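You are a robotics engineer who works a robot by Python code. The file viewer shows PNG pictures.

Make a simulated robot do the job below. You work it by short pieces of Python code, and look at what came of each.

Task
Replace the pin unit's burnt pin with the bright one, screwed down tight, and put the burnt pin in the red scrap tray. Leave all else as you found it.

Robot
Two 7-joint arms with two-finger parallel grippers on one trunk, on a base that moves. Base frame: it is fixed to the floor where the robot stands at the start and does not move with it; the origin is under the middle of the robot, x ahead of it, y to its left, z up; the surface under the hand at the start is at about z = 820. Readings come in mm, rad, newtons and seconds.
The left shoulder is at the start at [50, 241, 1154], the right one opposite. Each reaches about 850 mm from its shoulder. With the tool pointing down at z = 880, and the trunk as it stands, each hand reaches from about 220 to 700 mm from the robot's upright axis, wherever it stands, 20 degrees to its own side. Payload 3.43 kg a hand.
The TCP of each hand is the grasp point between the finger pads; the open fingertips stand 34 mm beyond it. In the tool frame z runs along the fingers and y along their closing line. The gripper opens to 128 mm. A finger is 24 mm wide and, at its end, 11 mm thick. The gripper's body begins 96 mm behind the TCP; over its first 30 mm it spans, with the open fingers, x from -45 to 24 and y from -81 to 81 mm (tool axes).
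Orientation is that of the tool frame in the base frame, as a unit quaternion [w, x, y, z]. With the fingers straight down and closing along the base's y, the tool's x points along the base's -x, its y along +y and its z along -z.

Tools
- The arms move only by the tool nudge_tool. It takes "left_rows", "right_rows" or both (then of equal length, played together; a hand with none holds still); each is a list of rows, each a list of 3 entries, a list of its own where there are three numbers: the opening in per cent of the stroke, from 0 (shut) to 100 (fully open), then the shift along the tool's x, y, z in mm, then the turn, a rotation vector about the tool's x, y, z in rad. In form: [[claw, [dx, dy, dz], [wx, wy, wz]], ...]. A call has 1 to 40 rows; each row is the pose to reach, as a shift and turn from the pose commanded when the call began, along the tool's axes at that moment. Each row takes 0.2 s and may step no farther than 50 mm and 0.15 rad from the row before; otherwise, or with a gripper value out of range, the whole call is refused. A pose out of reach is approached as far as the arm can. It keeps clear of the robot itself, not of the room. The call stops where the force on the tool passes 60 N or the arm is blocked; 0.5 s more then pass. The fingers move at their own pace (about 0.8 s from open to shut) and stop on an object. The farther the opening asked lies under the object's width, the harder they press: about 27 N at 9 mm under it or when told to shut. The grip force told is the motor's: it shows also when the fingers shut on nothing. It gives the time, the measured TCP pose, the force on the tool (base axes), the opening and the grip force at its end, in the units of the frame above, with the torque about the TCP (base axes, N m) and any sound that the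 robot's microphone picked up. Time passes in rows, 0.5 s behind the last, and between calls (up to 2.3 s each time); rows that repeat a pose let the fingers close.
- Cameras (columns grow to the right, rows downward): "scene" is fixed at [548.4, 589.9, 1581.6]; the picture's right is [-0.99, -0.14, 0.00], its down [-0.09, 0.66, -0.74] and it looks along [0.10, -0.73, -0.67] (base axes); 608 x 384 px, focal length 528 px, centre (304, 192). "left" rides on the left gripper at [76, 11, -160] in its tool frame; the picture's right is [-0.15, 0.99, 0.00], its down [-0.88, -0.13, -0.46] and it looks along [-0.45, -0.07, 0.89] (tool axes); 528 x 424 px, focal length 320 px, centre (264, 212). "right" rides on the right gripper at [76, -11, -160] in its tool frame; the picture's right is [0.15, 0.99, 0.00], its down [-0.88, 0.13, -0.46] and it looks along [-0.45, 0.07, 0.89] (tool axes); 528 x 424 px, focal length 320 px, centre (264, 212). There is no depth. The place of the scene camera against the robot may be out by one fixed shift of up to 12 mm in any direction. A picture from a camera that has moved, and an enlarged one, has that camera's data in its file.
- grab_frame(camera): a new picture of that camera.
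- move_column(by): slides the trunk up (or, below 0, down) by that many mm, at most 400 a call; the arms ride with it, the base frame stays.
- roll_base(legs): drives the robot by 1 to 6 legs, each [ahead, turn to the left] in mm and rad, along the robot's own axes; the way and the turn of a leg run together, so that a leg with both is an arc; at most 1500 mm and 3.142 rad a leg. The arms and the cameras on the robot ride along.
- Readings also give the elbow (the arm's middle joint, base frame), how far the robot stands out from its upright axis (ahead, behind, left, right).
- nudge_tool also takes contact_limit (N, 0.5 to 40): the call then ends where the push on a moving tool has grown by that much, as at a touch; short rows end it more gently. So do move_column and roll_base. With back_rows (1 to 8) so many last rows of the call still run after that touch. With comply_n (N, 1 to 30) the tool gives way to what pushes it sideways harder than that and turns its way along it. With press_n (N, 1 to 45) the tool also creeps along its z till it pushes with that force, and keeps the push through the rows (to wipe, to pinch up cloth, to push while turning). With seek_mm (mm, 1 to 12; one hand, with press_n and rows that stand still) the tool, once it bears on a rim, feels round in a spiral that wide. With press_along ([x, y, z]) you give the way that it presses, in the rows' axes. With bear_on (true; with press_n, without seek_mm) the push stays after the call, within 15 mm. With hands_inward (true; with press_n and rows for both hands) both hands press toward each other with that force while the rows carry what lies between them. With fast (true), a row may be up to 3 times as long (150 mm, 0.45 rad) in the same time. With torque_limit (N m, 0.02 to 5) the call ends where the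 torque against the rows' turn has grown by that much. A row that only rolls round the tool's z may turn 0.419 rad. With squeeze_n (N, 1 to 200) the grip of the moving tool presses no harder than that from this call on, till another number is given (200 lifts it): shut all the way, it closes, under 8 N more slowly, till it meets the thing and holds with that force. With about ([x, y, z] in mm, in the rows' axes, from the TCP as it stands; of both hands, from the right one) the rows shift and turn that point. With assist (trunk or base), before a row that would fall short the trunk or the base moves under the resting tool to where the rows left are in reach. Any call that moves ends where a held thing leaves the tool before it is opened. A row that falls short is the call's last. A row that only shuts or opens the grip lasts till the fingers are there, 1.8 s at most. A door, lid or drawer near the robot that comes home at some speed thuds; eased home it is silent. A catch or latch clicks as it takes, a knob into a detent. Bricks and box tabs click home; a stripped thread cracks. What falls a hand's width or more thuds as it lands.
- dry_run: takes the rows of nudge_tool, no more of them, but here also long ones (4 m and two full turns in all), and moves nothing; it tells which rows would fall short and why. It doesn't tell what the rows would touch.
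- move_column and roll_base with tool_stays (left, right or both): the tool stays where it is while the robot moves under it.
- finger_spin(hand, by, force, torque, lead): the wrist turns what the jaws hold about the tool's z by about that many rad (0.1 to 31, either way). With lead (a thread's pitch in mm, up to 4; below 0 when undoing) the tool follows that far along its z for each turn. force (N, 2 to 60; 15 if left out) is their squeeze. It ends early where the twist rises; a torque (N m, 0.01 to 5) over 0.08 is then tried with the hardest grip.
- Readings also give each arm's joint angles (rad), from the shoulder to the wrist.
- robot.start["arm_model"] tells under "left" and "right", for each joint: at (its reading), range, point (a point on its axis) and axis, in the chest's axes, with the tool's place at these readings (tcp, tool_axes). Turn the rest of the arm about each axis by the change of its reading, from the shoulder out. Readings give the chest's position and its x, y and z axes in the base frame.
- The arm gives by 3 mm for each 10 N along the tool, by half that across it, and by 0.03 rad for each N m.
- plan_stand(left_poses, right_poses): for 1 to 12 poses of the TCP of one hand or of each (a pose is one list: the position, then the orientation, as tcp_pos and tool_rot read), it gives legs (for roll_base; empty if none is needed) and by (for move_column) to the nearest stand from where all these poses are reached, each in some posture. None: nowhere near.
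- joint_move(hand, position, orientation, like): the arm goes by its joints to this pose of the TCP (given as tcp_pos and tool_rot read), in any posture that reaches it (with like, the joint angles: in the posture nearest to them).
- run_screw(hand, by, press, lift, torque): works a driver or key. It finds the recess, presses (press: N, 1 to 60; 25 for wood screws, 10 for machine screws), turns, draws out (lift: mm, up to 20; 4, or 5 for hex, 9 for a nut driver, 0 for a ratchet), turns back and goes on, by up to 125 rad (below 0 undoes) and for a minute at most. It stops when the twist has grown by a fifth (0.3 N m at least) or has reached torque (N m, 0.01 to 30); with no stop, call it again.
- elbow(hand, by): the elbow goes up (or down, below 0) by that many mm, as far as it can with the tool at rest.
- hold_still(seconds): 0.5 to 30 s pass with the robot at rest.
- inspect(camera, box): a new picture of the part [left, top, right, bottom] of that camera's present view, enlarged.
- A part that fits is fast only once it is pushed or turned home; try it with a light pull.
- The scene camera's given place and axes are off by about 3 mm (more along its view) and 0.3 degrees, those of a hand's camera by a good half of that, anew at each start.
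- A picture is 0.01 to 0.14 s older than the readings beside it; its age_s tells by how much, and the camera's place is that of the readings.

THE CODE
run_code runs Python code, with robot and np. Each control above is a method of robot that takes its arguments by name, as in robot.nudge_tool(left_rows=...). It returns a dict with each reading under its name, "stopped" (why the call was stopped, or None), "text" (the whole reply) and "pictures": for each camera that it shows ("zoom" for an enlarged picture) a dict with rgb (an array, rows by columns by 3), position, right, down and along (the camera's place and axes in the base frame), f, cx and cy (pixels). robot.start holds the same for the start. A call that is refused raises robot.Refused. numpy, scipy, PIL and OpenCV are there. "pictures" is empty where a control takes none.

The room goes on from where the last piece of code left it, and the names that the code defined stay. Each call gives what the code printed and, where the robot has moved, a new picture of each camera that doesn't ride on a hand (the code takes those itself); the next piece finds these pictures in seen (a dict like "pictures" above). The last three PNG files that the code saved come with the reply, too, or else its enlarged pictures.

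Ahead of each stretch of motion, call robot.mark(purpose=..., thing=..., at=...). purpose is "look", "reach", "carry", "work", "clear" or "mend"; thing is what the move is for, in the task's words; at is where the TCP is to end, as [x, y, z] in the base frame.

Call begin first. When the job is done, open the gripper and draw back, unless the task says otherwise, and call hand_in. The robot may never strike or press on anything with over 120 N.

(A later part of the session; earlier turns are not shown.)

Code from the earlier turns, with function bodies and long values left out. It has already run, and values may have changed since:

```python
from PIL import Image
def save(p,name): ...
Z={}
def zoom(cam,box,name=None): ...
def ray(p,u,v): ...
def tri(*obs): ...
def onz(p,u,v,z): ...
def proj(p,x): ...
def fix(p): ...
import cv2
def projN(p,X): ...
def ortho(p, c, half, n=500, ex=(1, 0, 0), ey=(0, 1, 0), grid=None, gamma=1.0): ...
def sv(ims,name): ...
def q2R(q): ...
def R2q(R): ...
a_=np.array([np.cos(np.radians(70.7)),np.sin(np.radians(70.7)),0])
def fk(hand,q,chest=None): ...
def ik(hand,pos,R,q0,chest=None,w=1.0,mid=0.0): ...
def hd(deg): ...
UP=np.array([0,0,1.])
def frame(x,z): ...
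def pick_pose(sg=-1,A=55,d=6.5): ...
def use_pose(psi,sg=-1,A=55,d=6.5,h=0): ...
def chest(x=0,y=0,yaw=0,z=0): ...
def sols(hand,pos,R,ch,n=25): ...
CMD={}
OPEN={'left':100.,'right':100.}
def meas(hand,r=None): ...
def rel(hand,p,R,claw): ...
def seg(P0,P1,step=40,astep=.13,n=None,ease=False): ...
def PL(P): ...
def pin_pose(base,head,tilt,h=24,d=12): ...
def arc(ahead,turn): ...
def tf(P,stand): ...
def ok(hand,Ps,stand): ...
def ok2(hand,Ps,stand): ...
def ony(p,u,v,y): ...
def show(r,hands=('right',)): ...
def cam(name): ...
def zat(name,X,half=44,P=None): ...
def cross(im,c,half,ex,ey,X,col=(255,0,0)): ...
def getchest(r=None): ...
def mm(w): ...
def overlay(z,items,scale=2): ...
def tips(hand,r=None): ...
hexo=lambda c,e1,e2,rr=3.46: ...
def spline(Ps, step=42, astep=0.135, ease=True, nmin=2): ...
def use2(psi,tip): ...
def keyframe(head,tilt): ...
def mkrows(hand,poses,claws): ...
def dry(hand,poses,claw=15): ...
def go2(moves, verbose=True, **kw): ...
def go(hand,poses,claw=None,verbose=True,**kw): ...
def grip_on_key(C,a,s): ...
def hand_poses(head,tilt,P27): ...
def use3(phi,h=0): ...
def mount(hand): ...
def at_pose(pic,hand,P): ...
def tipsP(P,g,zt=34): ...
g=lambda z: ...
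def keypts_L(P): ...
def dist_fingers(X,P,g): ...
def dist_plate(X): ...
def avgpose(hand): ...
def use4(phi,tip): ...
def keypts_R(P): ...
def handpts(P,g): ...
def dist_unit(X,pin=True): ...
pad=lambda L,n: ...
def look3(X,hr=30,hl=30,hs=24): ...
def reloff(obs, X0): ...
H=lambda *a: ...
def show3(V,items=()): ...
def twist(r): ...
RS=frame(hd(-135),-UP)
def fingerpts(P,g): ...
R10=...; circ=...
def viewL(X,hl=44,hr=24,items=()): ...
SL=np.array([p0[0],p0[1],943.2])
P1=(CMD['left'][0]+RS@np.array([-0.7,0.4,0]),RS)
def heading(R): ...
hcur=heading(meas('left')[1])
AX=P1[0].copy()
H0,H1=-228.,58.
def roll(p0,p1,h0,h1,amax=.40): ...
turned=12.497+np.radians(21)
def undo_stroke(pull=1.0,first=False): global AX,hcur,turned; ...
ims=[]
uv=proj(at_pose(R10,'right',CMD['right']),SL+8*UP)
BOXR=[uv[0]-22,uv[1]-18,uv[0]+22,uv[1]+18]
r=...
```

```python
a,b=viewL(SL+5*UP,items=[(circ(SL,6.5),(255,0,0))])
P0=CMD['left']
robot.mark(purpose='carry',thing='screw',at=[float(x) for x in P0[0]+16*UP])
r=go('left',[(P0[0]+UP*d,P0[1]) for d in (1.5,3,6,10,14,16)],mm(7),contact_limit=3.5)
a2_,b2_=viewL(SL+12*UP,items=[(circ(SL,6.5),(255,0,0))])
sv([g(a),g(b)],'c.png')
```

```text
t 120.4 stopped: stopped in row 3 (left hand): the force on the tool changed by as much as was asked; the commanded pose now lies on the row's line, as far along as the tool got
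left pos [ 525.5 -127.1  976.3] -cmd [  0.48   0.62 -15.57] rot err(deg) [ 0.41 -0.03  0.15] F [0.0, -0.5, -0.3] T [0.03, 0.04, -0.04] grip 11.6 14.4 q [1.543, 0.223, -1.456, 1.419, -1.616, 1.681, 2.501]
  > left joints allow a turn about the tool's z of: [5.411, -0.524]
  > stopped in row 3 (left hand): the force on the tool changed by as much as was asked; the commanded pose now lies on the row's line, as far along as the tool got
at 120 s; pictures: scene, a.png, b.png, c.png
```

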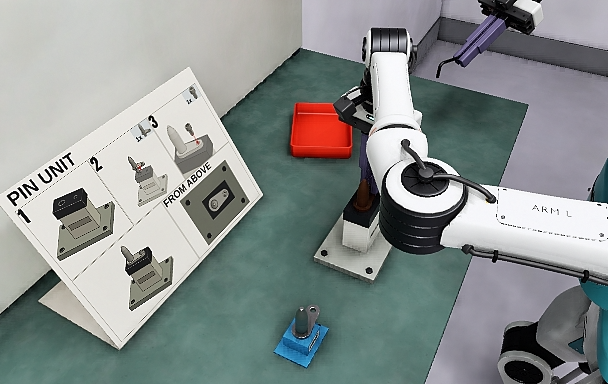

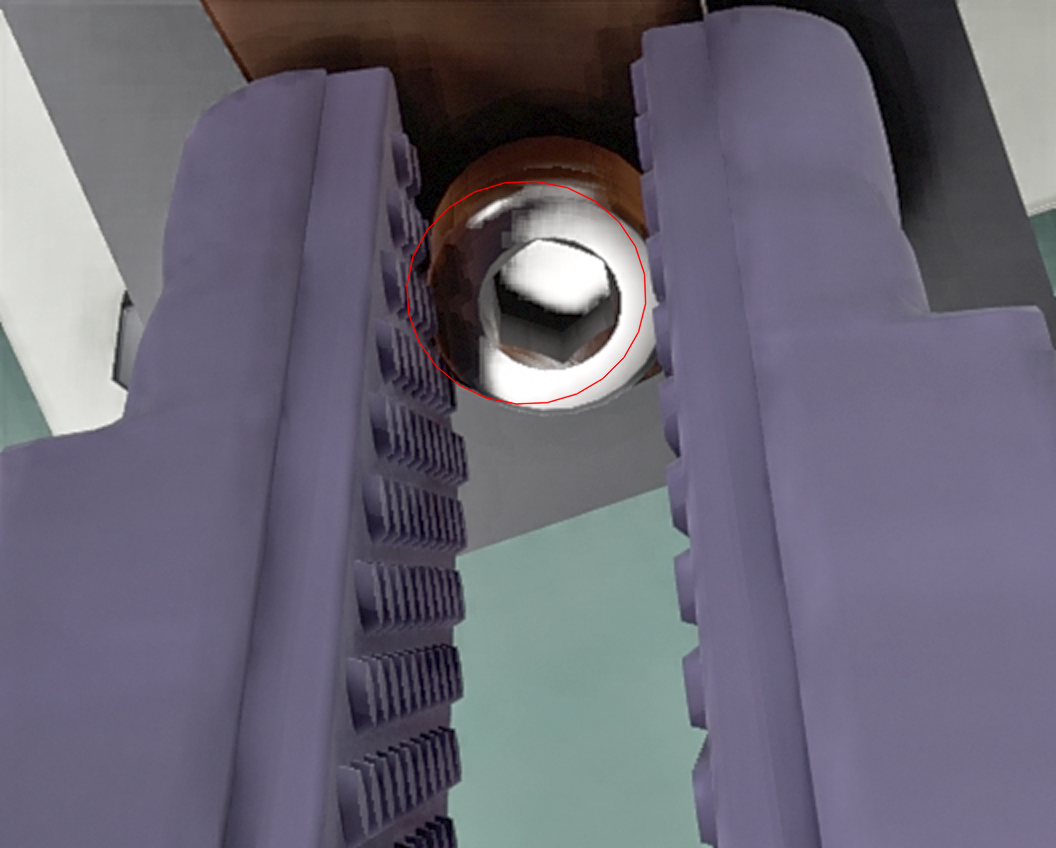

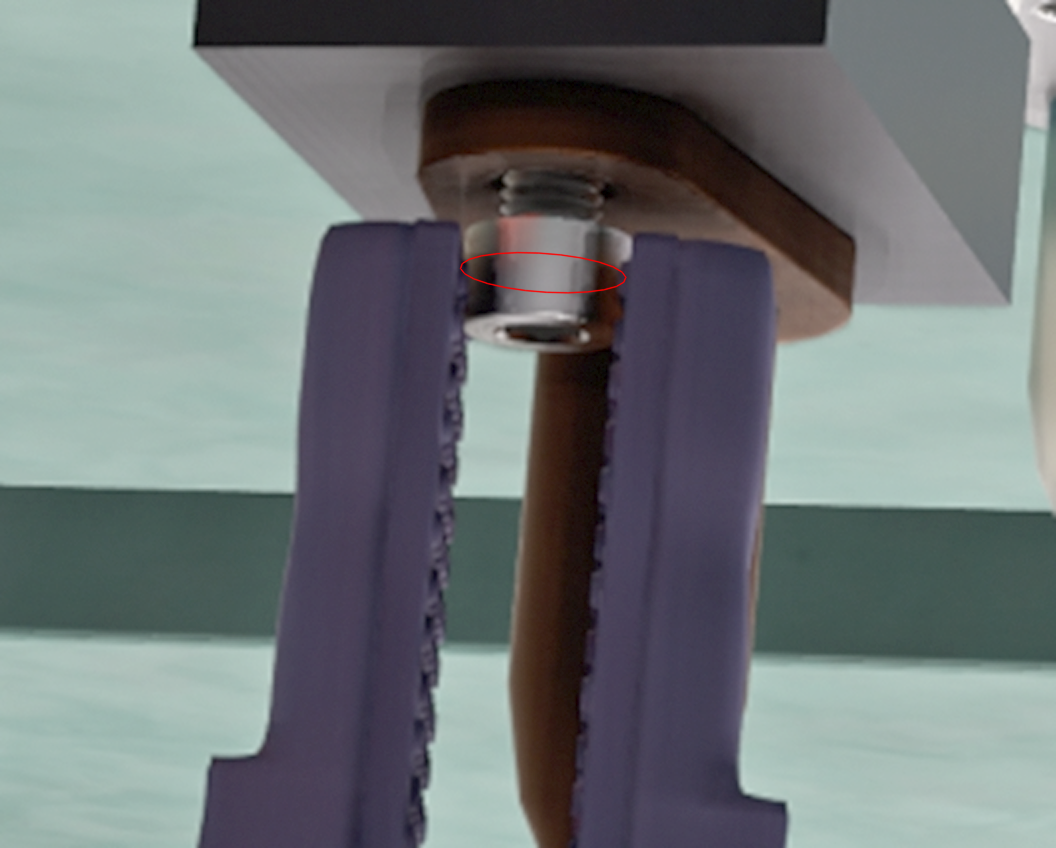

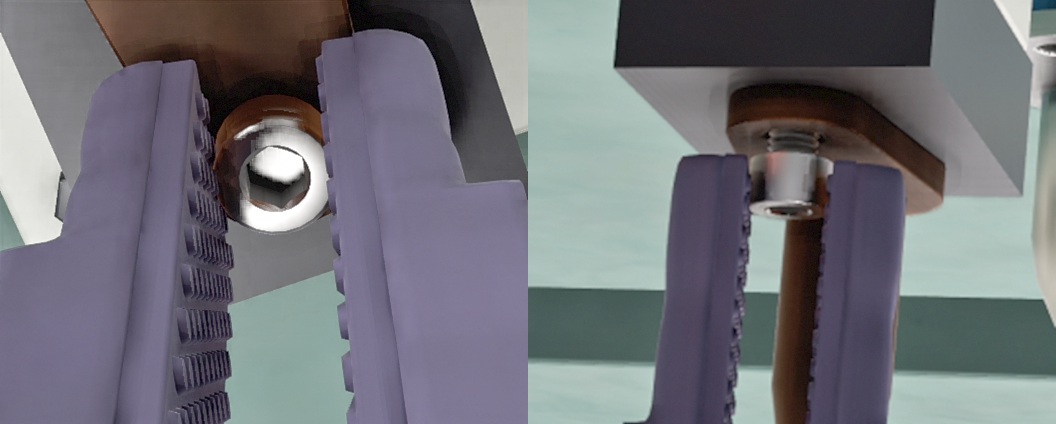

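```python
CMD['left']=P0
robot.mark(purpose='work',thing='screw of the burnt pin',at=[float(x) for x in AX+6*UP])
def undo_stroke(pull=1.4,cw=mm(5)):
    global hcur,AX,turned
    lead=1.25*(H1-H0)/360;P=CMD['left']
    back=roll(P[0],AX,hcur,H0);fw=roll(AX,AX+UP*lead,H0,H1)
    tail=[(fw[-1][0]+pull*UP,fw[-1][1])]*3 if pull else []
    poses=[P]+back+[back[-1]]+fw+tail
    cl=[mm(19.5)]*(len(back)+1)+[cw]*(len(fw)+1+len(tail))
    r=go('left',poses,cl)
    hcur=H1;AX=AX+UP*lead;turned+=np.radians(H1-H0)
    print('   turns',round(turned/2/np.pi,2));return r
ims=[]
for i in range(3):
    r=undo_stroke()
    ims.append(g(zoom('right',BOXR))[:,130:400])
    if r['stopped'] or r['left_wrist_force'][2]>-1.3: break
sv(ims,'a.png')
```

```text
t 128.5 stopped: None
left pos [ 525.4 -127.4  977.2] -cmd [0.38 0.32 0.13] rot err(deg) [0.36 0.07 0.15] F [0.7, 0.2, -0.2] T [-0.02, 0.0, 0.0] grip 11.7 21.2 q [1.545, 0.222, -1.454, 1.412, -1.613, 1.684, 2.494]
  > left joints allow a turn about the tool's z of: [5.411, -0.524]
   turns 4.43
at 129 s; pictures: scene, a.png
```

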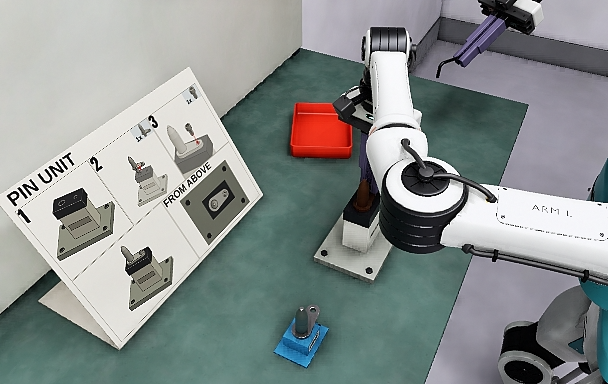

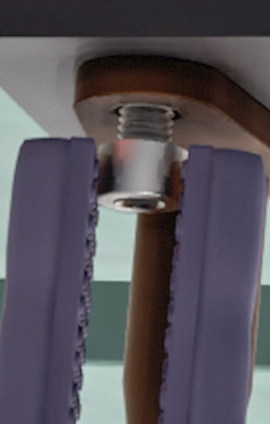

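```python
zA=zoom('right',BOXR)
P0=CMD['left']
r=go('left',[(P0[0]+UP*d,P0[1]) for d in (1.5,3,6,10,14)],None,contact_limit=3.5)
if r['stopped']: CMD['left']=(np.array([P0[0][0],P0[0][1],CMD['left'][0][2]-.2]),P0[1])
zB=zoom('right',BOXR)
im=np.hstack([g(zA)[:,130:400],g(zB)[:,130:400]]);Image.fromarray(cv2.resize(im,None,fx=2,fy=2,interpolation=cv2.INTER_CUBIC)).save('a.png')
```

```text
t 129.9 stopped: None
left pos [ 526.1 -127.6  992.3] -cmd [1.08 0.12 1.23] rot err(deg) [0.36 0.07 0.15] F [1.0, 0.0, -0.2] T [0.0, 0.04, -0.01] grip 11.7 21.2 q [1.566, 0.218, -1.44, 1.407, -1.595, 1.707, 2.494]
  > left joints allow a turn about the tool's z of: [5.411, -0.524]
at 130 s; pictures: scene, a.png
```

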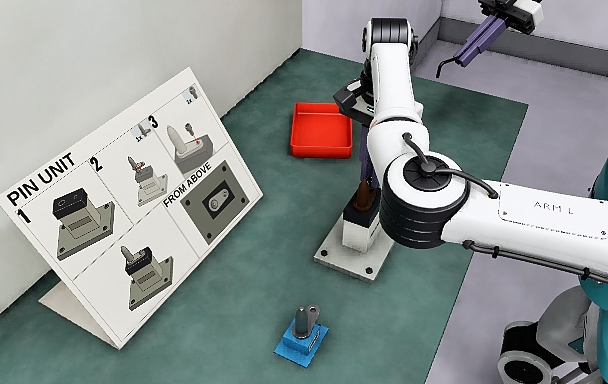

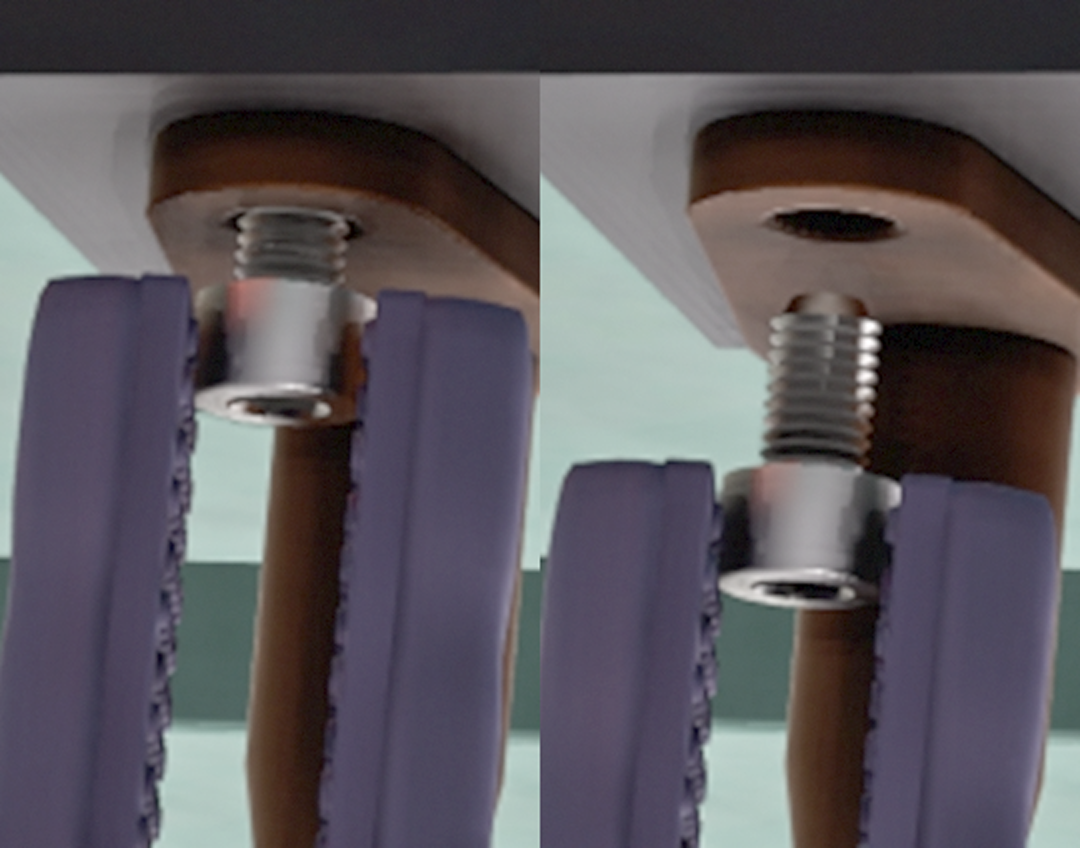

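```python
SAX=np.array([AX[0],AX[1]])     # screw axis in the left hand's commanded coordinates
BH=np.array([603.5,90.5,859.])
RB=frame(hd(40),-UP)
P0=CMD['left'];Pe=(BH+UP*(46+9),RB);ml=seg(P0,Pe,n=10)
path=spline([P0,(np.array([P0[0][0],P0[0][1],1040]),P0[1]),(np.array([538,-95,1062.]),ml[1][1]),(np.array([565,-20,1045.]),ml[4][1]),(np.array([596,70,970.]),ml[8][1]),Pe],step=34)
print(len(path),[round(dist_unit(np.vstack([fingerpts(P,12),P[0]+46*P[1][:,2]]))) for P in path])
txt=dry('left',path,mm(5));print(txt)
robot.mark(purpose='carry',thing="screw, to wait in the bright pin's flag",at=[float(x) for x in BH+35*UP])
r=go('left',path,None)
def view3(X,hl=44,hr=20,hs=24,items=()):
    V={'left':at_pose(zat('left',X,hl),'left',CMD['left']),'right':at_pose(zat('right',X,hr),'right',CMD['right']),'scene':zat('scene',X,hs)}
    for k,nm in zip(('left','right','scene'),('a.png','b.png','c.png')): Image.fromarray(overlay(V[k],items)).save(nm)
    return V
V=view3(BH+8*UP,items=[(circ(BH,4.5),(255,0,0)),(circ(CMD['left'][0]-46*UP,3),(0,255,0))])
```

```text
13 [20, 20, 27, 24, 28, 42, 66, 91, 105, 108, 79, 58, 48]
every row is in reach
t 133.0 stopped: None
left pos [603.8  92.3 914.3] -cmd [0.3 1.8 0.3] rot err(deg) [0.18 0.19 0.5 ] F [0.1, 0.4, 0.0] T [0.02, 0.01, 0.0] grip 11.7 21.4 q [1.463, 0.824, -1.531, 1.625, -1.646, 1.539, 1.799]
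  > left joints allow a turn about the tool's z of: [4.712, -1.222]
at 133 s; pictures: scene, a.png, b.png, c.png
```

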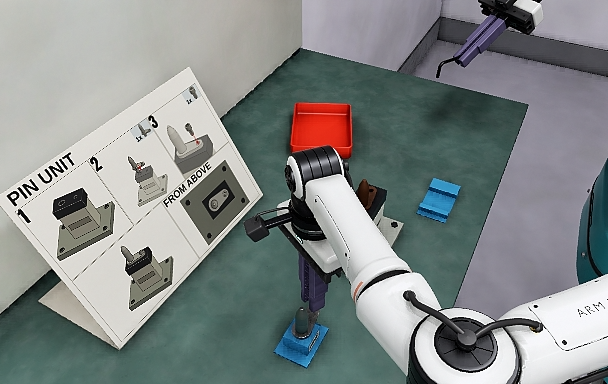

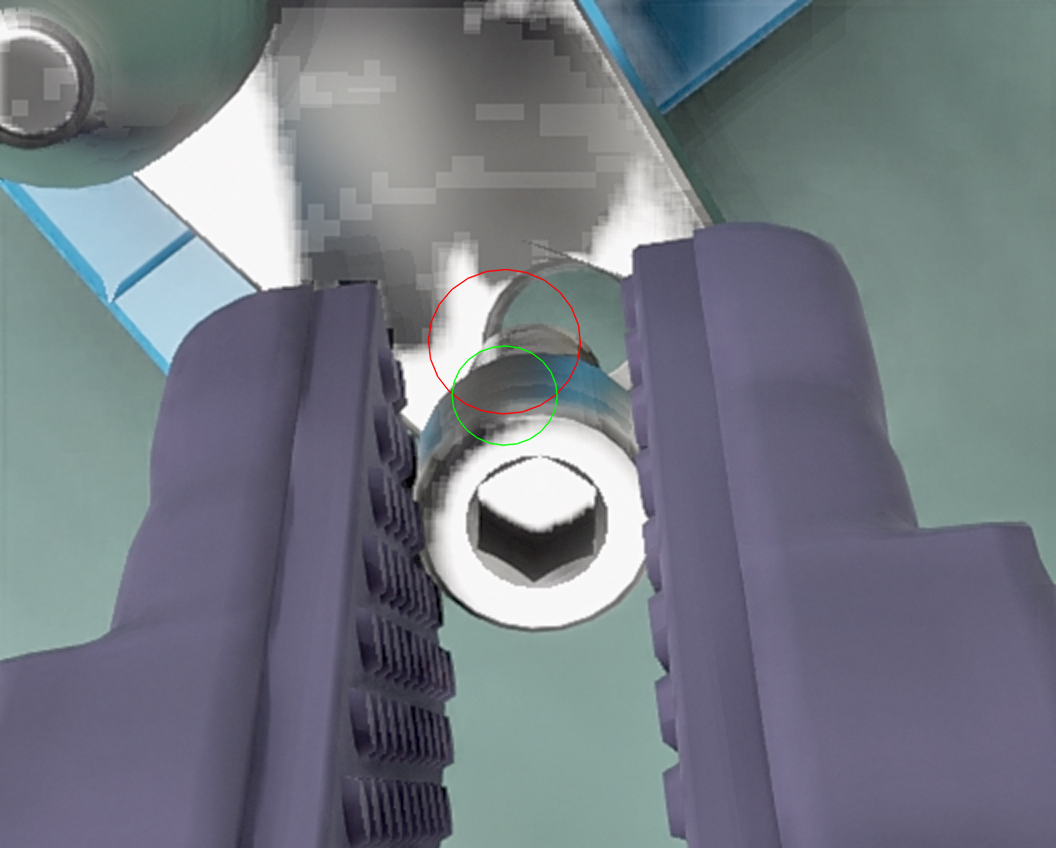

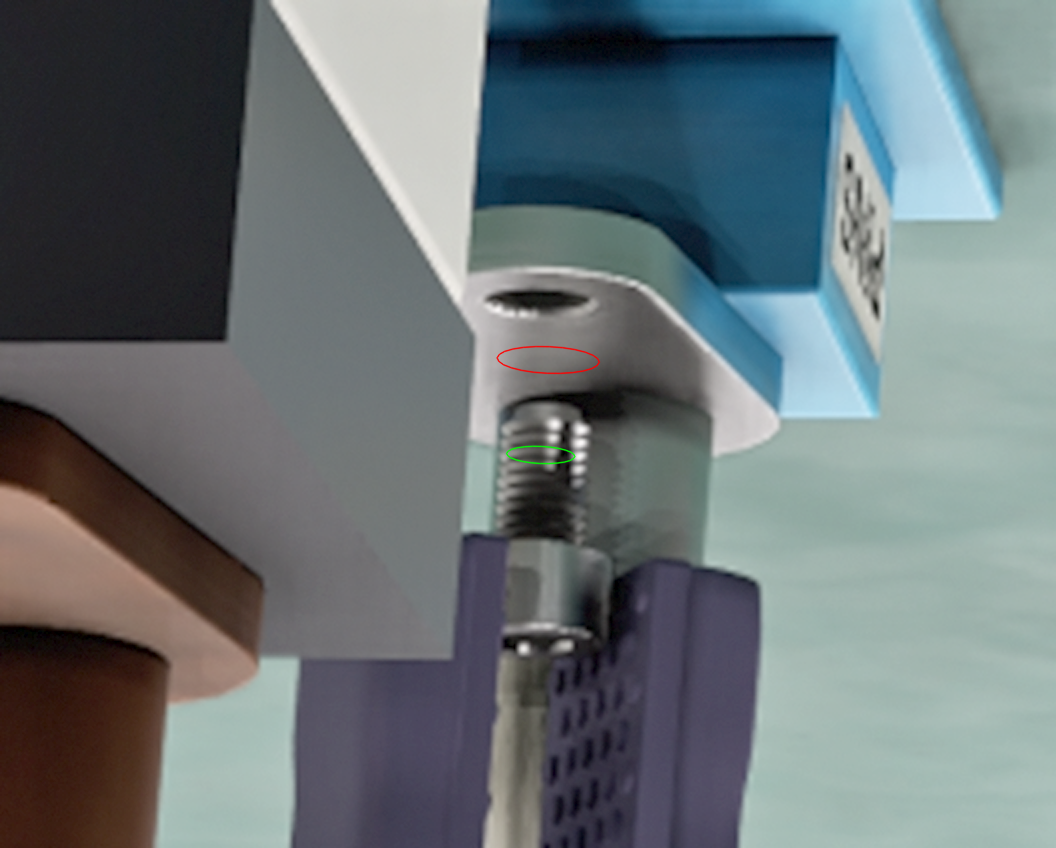

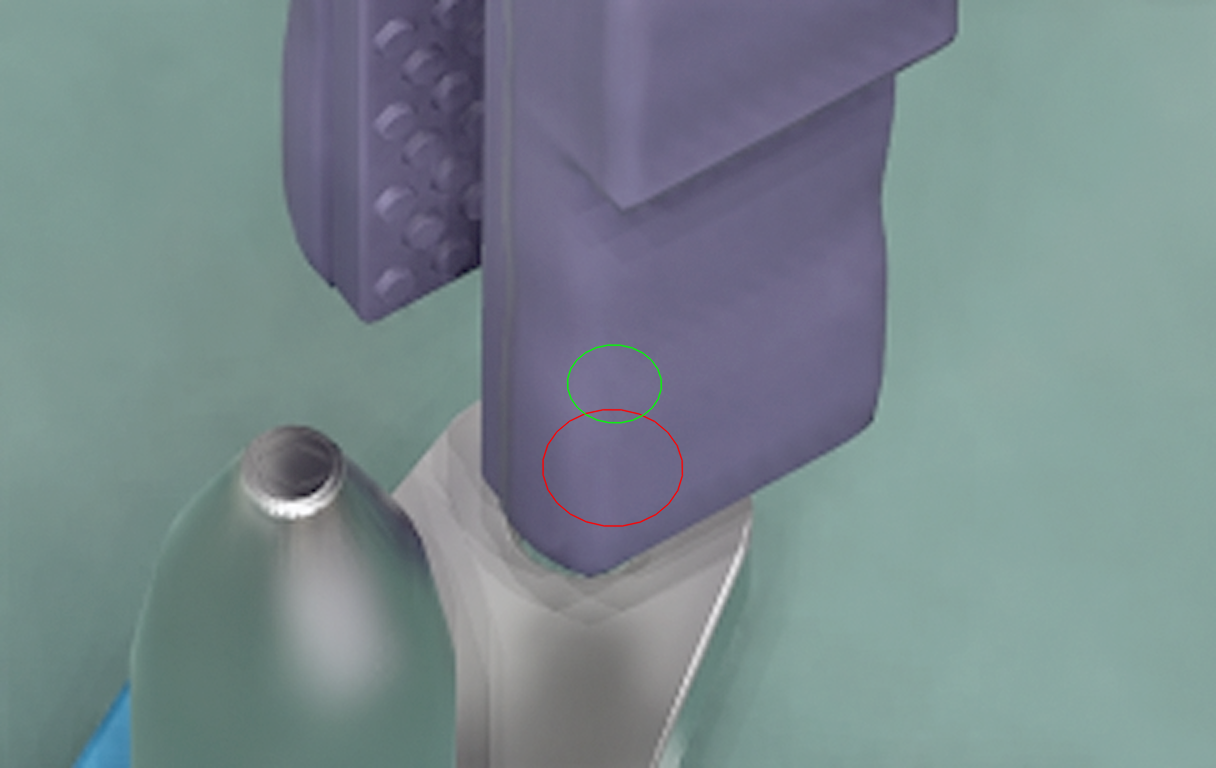

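```python
d,res=reloff([(V['left'],H(567,335),H(537,383),1),(V['right'],H(542,301),H(546,408),1)],BH);print(d,res)
p0=CMD['left'][0]-np.array([d[0],d[1],0]);zt=p0[2]-d[2]    # TCP height with the tip at the flag's top
poses=[(np.array([p0[0],p0[1],zt+h]),RB) for h in (6,2.5,0,-2,-5,-8,-10,-11.2)]
r=go('left',poses,None,contact_limit=2.5)
V=view3(BH+4*UP)
```

```text
[-0.32  1.75  9.74] [ 0.06 -0.03  0.06  0.02]
t 134.5 stopped: stopped in row 5 (left hand): the force on the tool changed by as much as was asked; the commanded pose now lies on the row's line, as far along as the tool got
left pos [603.4  90.7 903.8] -cmd [-0.42  1.95 10.74] rot err(deg) [0.43 0.16 0.5 ] F [-0.2, -0.7, -0.9] T [-0.02, 0.01, -0.03] grip 11.7 21.2 q [1.445, 0.817, -1.536, 1.614, -1.66, 1.522, 1.798]
  > left joints allow a turn about the tool's z of: [4.712, -1.222]
  > stopped in row 5 (left hand): the force on the tool changed by as much as was asked; the commanded pose now lies on the row's line, as far along as the tool got
at 135 s; pictures: scene, a.png, b.png, c.png
```

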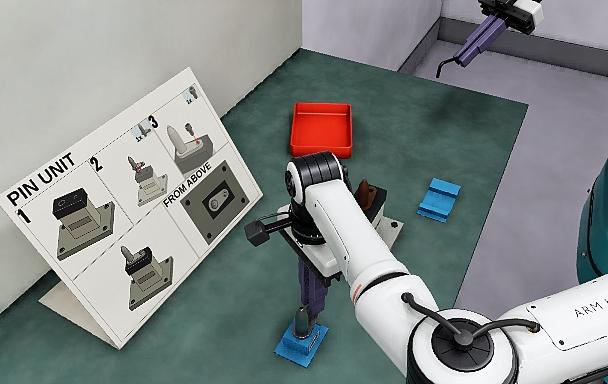

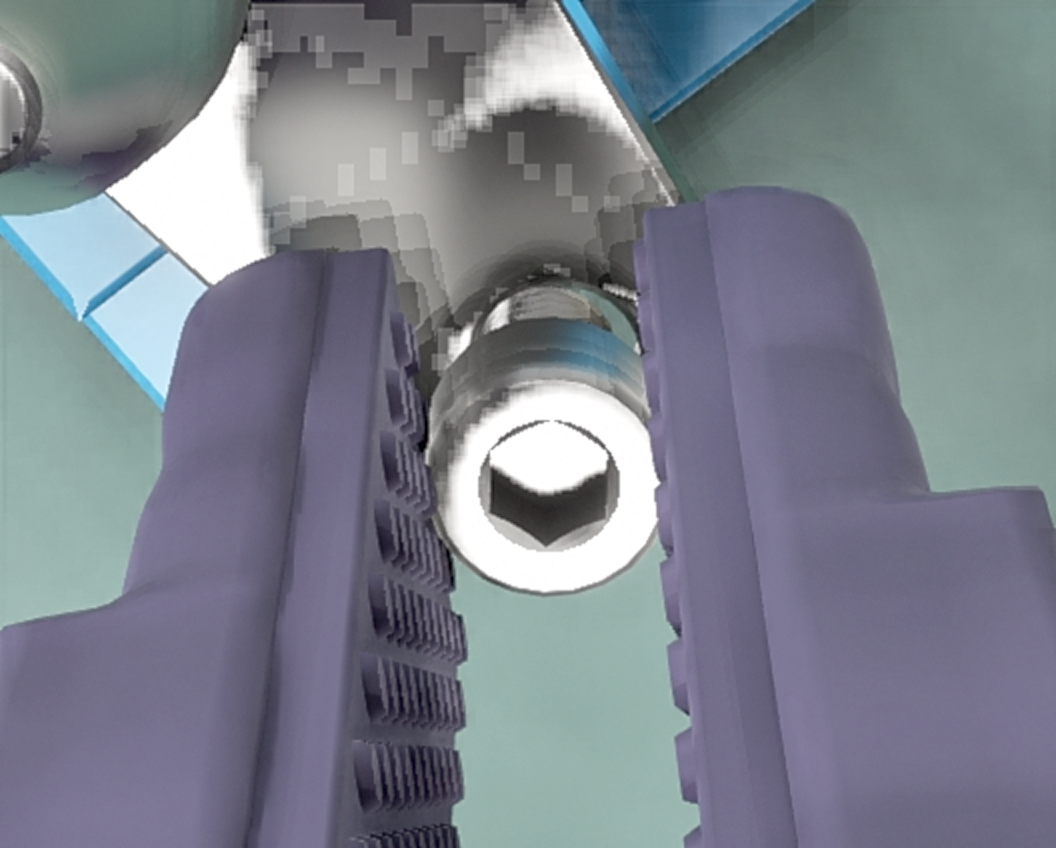

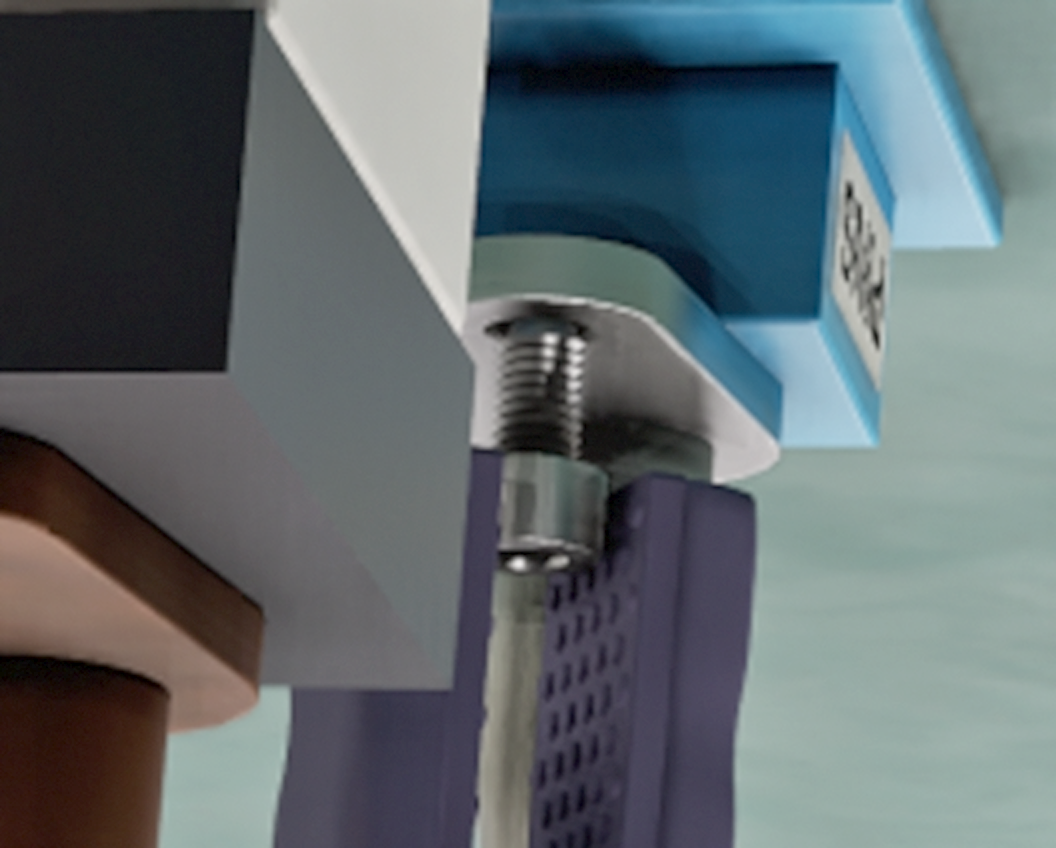

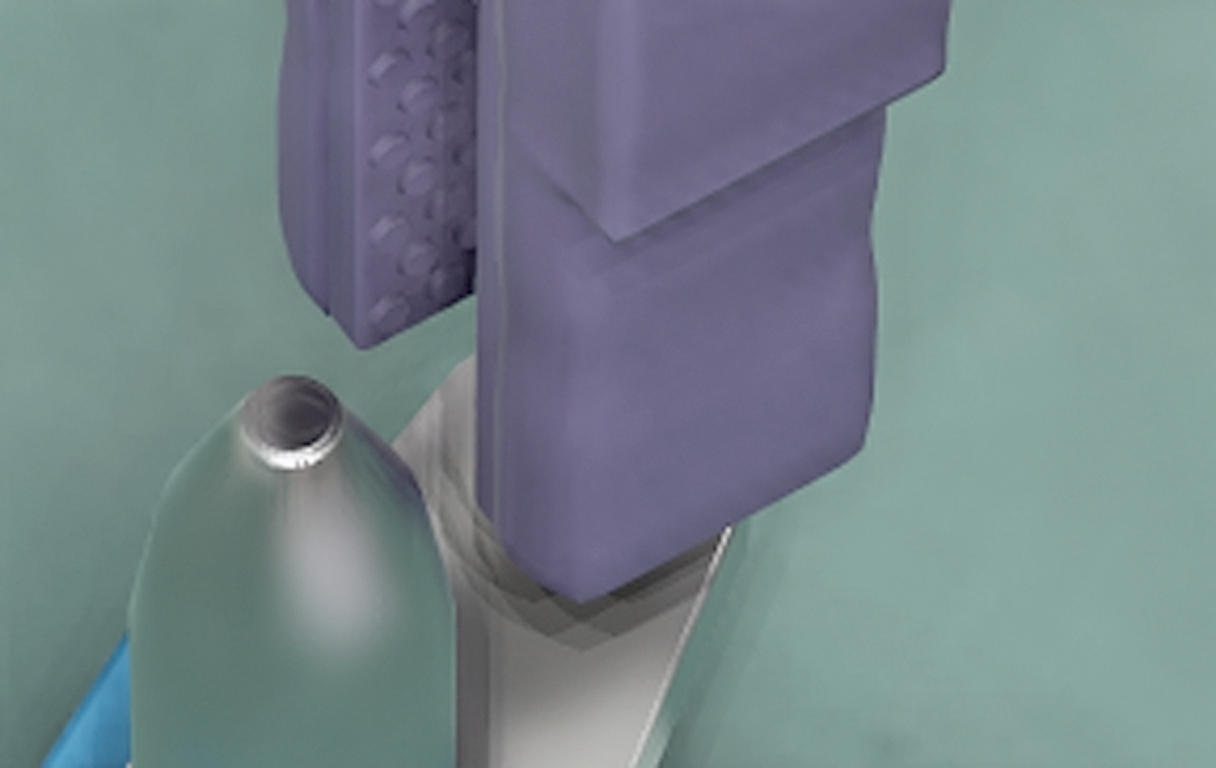

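```python
CMD['left']=(np.array([p0[0],p0[1],903.6]),RB)
p1=CMD['left'][0]+RB@np.array([-0.35,0.7,0])
poses=[(np.array([p1[0],p1[1],zt+h]),RB) for h in (0,-1.5,-3,-5.5,-8,-10,-11.4)]
r=go('left',poses,None,contact_limit=2.5)
V=view3(BH+4*UP)
```

```text
t 136.3 stopped: None
left pos [604.7  89.5 893.7] -cmd [0.69 1.51 0.84] rot err(deg) [0.18 0.19 0.5 ] F [0.3, -0.5, -0.5] T [0.01, 0.03, -0.02] grip 11.7 21.1 q [1.426, 0.808, -1.543, 1.606, -1.674, 1.501, 1.798]
  > left joints allow a turn about the tool's z of: [4.712, -1.222]
at 136 s; pictures: scene, a.png, b.png, c.png
```

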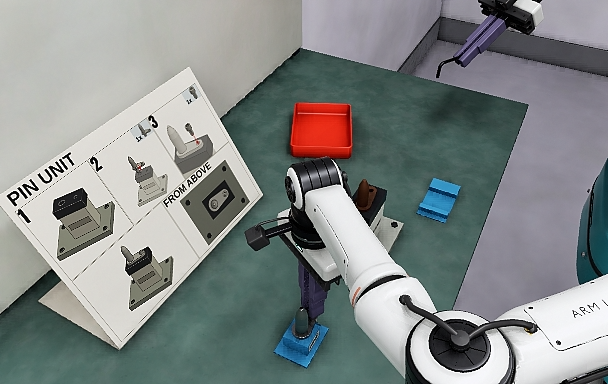

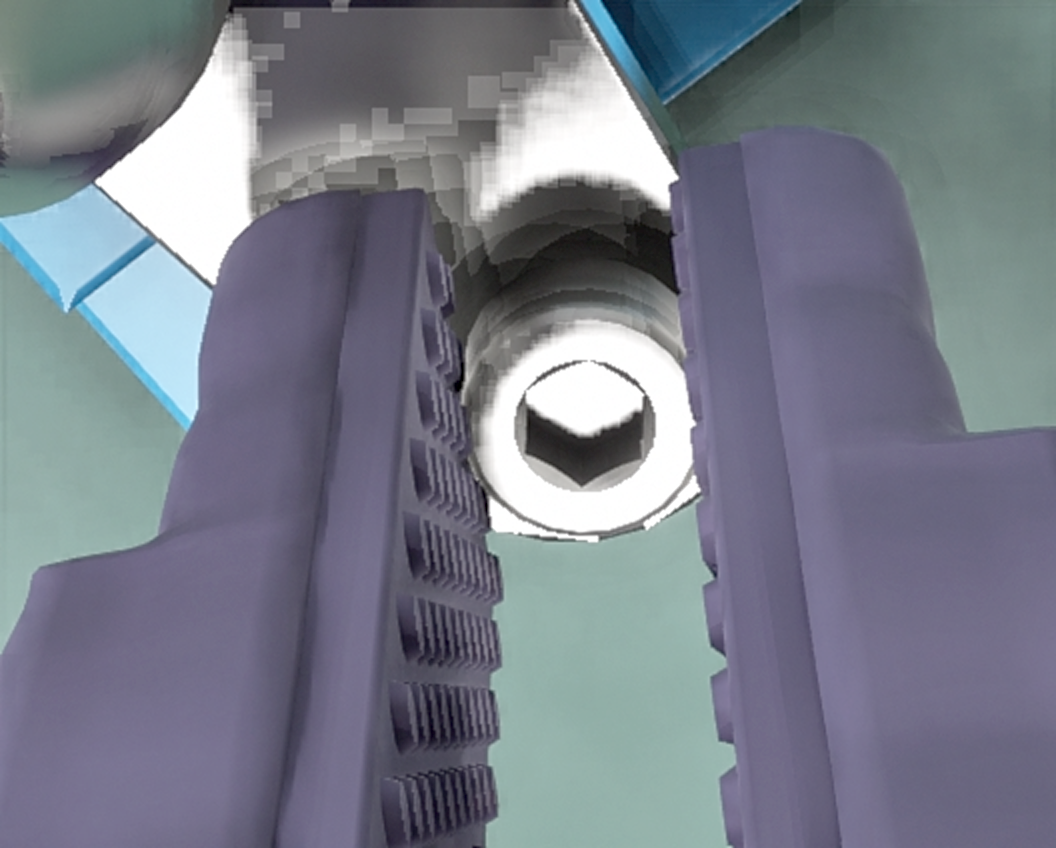

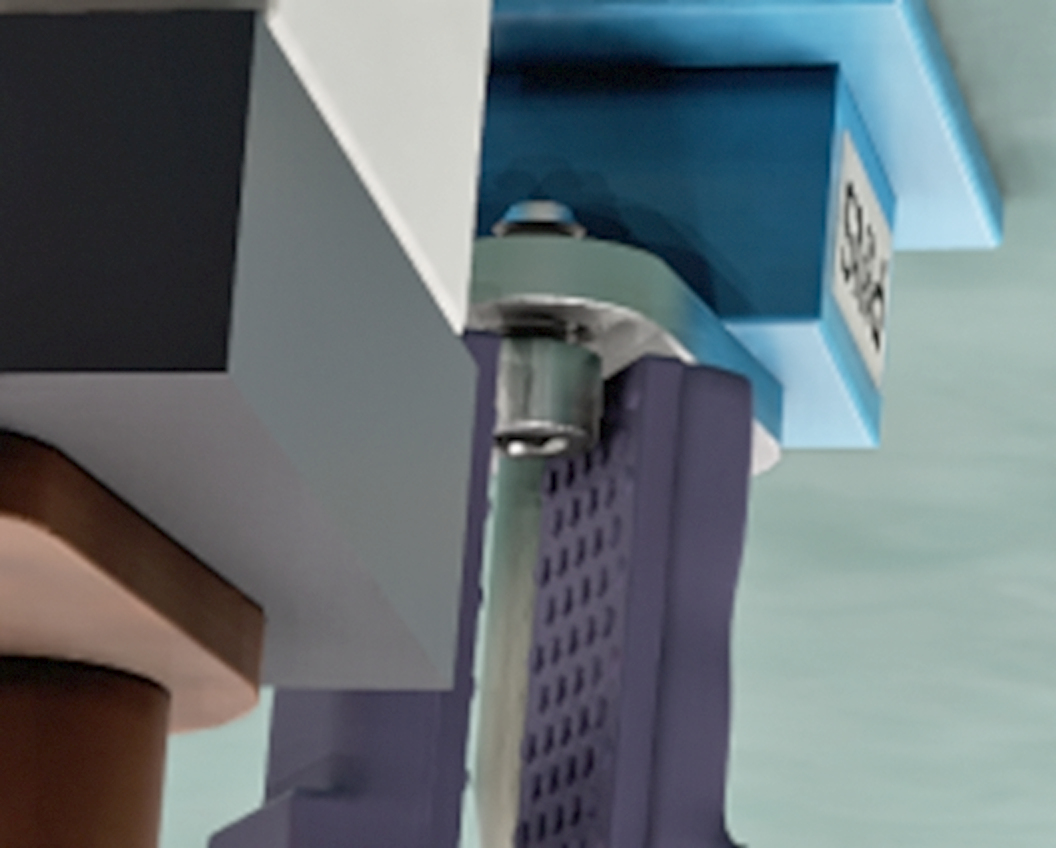

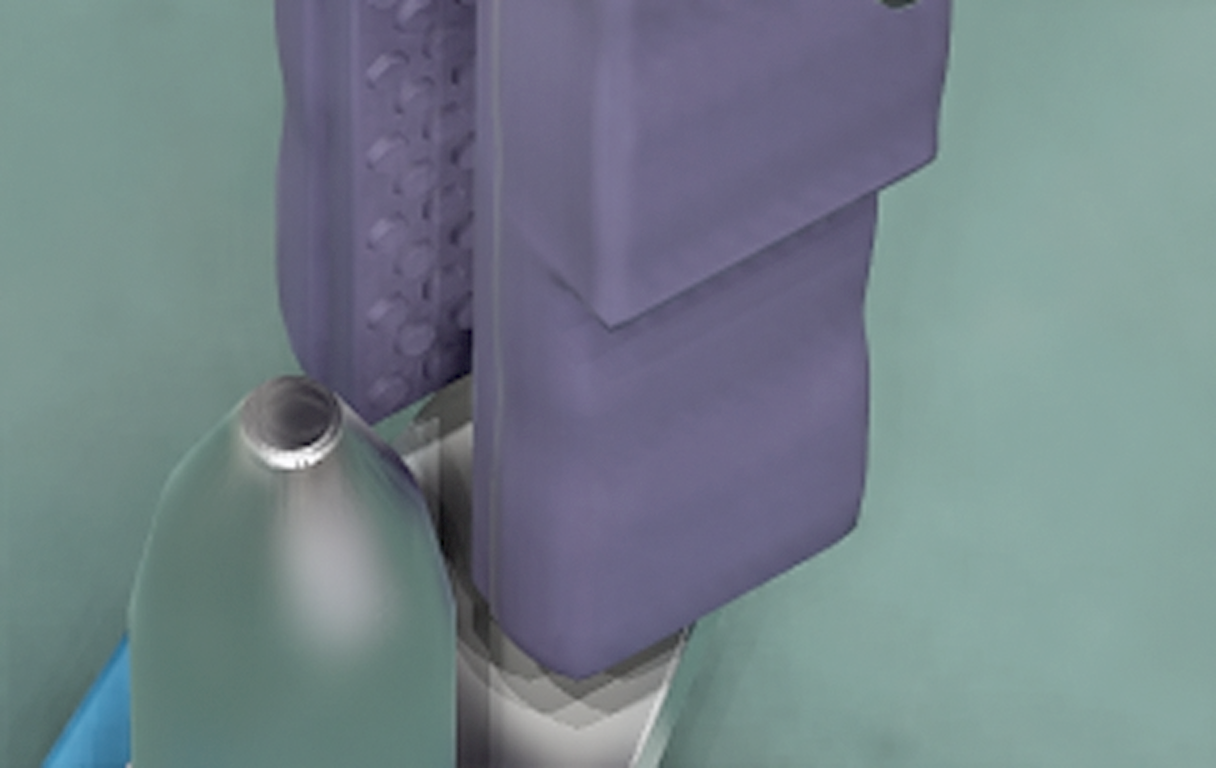

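```python
BHC=CMD['left'][0].copy();BHC[2]=zt-46     # bright flag's hole in the left hand's commanded coordinates
print(BHC)
PINAX=np.r_[SAX,935.7]+40*a_
RP=frame(hd(-15),-UP);PG=(PINAX+42*UP,RP)
P0=CMD['left'];ml=seg(P0,PG,n=10)
path=spline([P0,(P0[0]+np.array([-1,-2,45]),P0[1]),(np.array([585,35,1010.]),ml[3][1]),(np.array([552,-55,1050.]),ml[7][1]),(PINAX+np.array([0,0,100]),RP),PG],step=34)
def dist_pin(X,base):
    h=X[:,2]-base[2];rr=np.where(h<38,10,10-(h-38)*7/17);return np.hypot(np.maximum(0,np.linalg.norm(X[:,:2]-base[:2],axis=1)-np.clip(rr,3,10)),np.maximum(0,h-55)).min()
cl=[mm(19)]*3+[mm(33)]*(len(path)-3)
print([(round(dist_pin(fingerpts(P,c*1.28),PINAX)),round(dist_pin(fingerpts(P,c*1.28),BHC+40*a_))) for P,c in zip(path,cl)])
print(dry('left',path))
robot.mark(purpose='clear',thing='screw',at=[float(x) for x in P0[0]+45*UP])
r=go('left',[P0],mm(19))
robot.mark(purpose='reach',thing='burnt pin',at=[float(x) for x in PG[0]])
r=go('left',path,cl)
V=view3(PINAX+25*UP,hl=70,hr=36,hs=40,items=[(circ(PINAX+36*UP,10),(255,0,0)),(circ(PINAX+55*UP,3),(255,0,0))])
save(zat('scene',BHC+15*a_+10*UP,30),'c.png')
```

```text
[604.01  87.99 858.26]
[(157, 13), (156, 13), (149, 25), (129, 49), (104, 79), (84, 108), (57, 139), (34, 170), (24, 198), (19, 217), (7, 208), (7, 203), (7, 201)]
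every row is in reach
t 137.1 stopped: None
left pos [604.7  89.4 893.6] -cmd [0.69 1.41 0.74] rot err(deg) [0.43 0.16 0.5 ] F [-0.2, -1.0, 0.8] T [0.02, -0.01, -0.01] grip 18.7 0.1 q [1.426, 0.808, -1.543, 1.606, -1.674, 1.501, 1.798]
  > left joints allow a turn about the tool's z of: [4.712, -1.222]
t 140.2 stopped: None
left pos [538.  -89.4 977.4] -cmd [-0.24  0.57 -0.3 ] rot err(deg) [ 0.44 -0.17  0.3 ] F [0.3, 1.0, -1.5] T [-0.02, 0.0, 0.0] grip 33.2 0.1 q [1.562, 0.34, -1.475, 1.499, -1.588, 1.669, 1.194]
  > left joints allow a turn about the tool's z of: [4.189, -1.745]
at 140 s; pictures: scene, a.png, b.png, c.png
```

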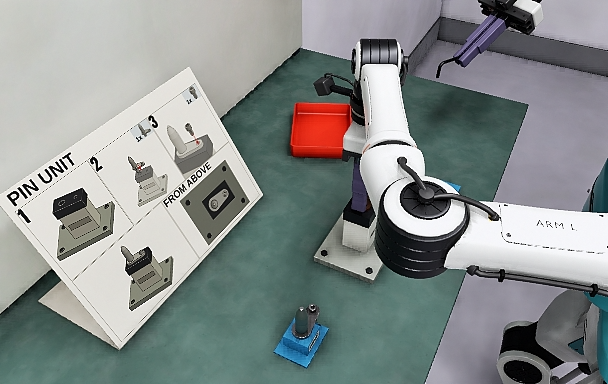

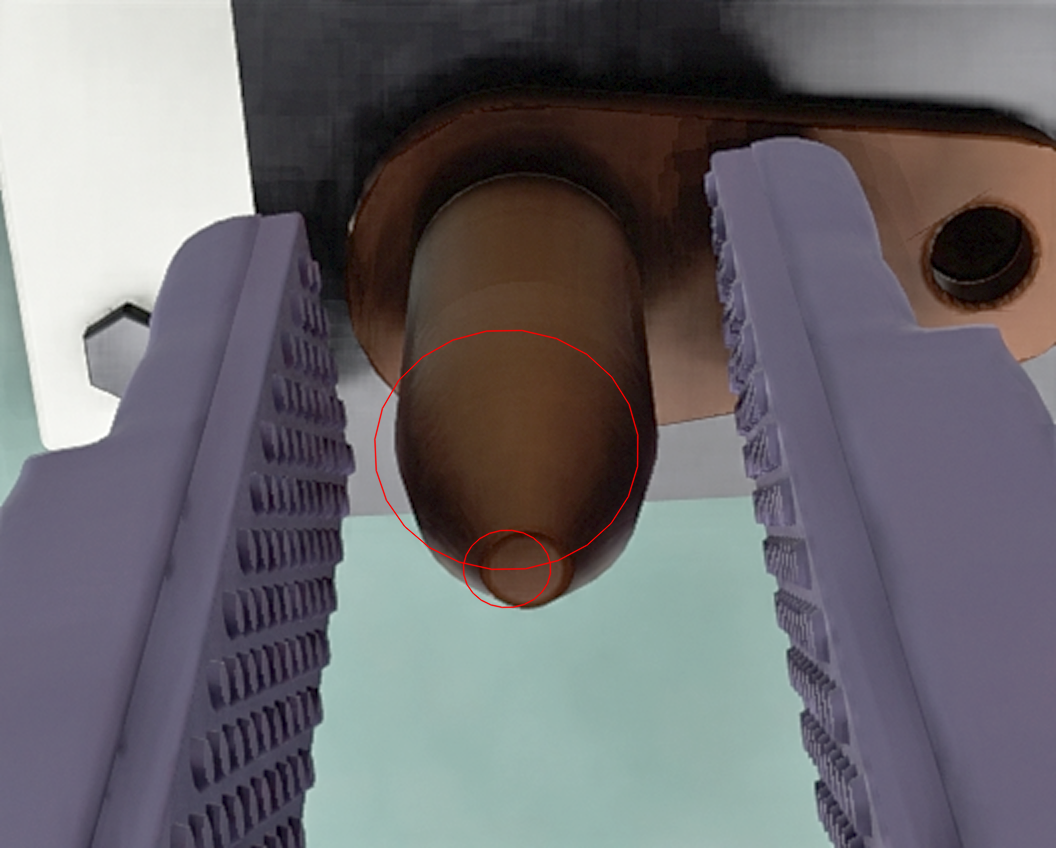

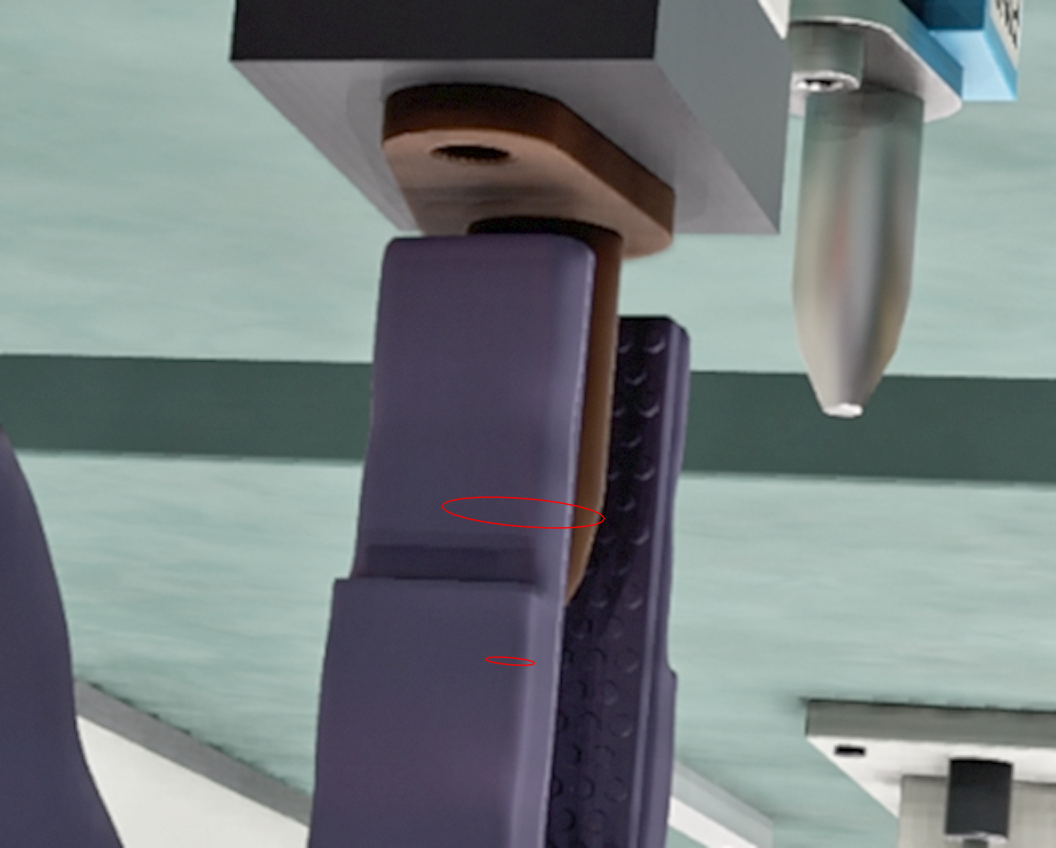

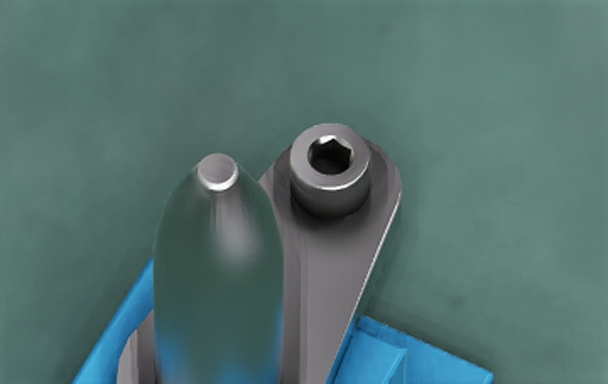

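```python
REF=dict(V);REF['Lfull']=cam('left')
robot.mark(purpose='carry',thing='burnt pin',at=[float(x) for x in PG[0]+42*UP])
r=go('left',[PG],0)
REF['Lgrip']=zoom('left',[204,150,344,262])
r=go('left',[(PG[0]+UP*d,RP) for d in (2,5,10,16,24,32,40)],0,contact_limit=14)
V=view3(PINAX+10*UP,hl=80,hr=36,hs=40)
```

```text
t 140.9 stopped: None
left pos [538.6 -89.2 976.3] -cmd [ 0.36  0.77 -1.4 ] rot err(deg) [ 0.34 -0.04  0.18] F [-0.4, -0.4, -0.3] T [-0.02, 0.01, 0.02] grip 19.5 27.2 q [1.562, 0.34, -1.475, 1.499, -1.587, 1.67, 1.194]
  > left joints allow a turn about the tool's z of: [4.189, -1.745]
t 143.2 stopped: None
left pos [ 538.1  -89.4 1016. ] -cmd [-0.14  0.57 -1.7 ] rot err(deg) [ 0.44 -0.17  0.3 ] F [-0.3, -0.4, -1.7] T [-0.02, -0.05, 0.0] grip 19.1 27.3 q [1.625, 0.332, -1.436, 1.478, -1.534, 1.735, 1.192]
  > left joints allow a turn about the tool's z of: [4.189, -1.745]
at 143 s; pictures: scene, a.png, b.png, c.png
```

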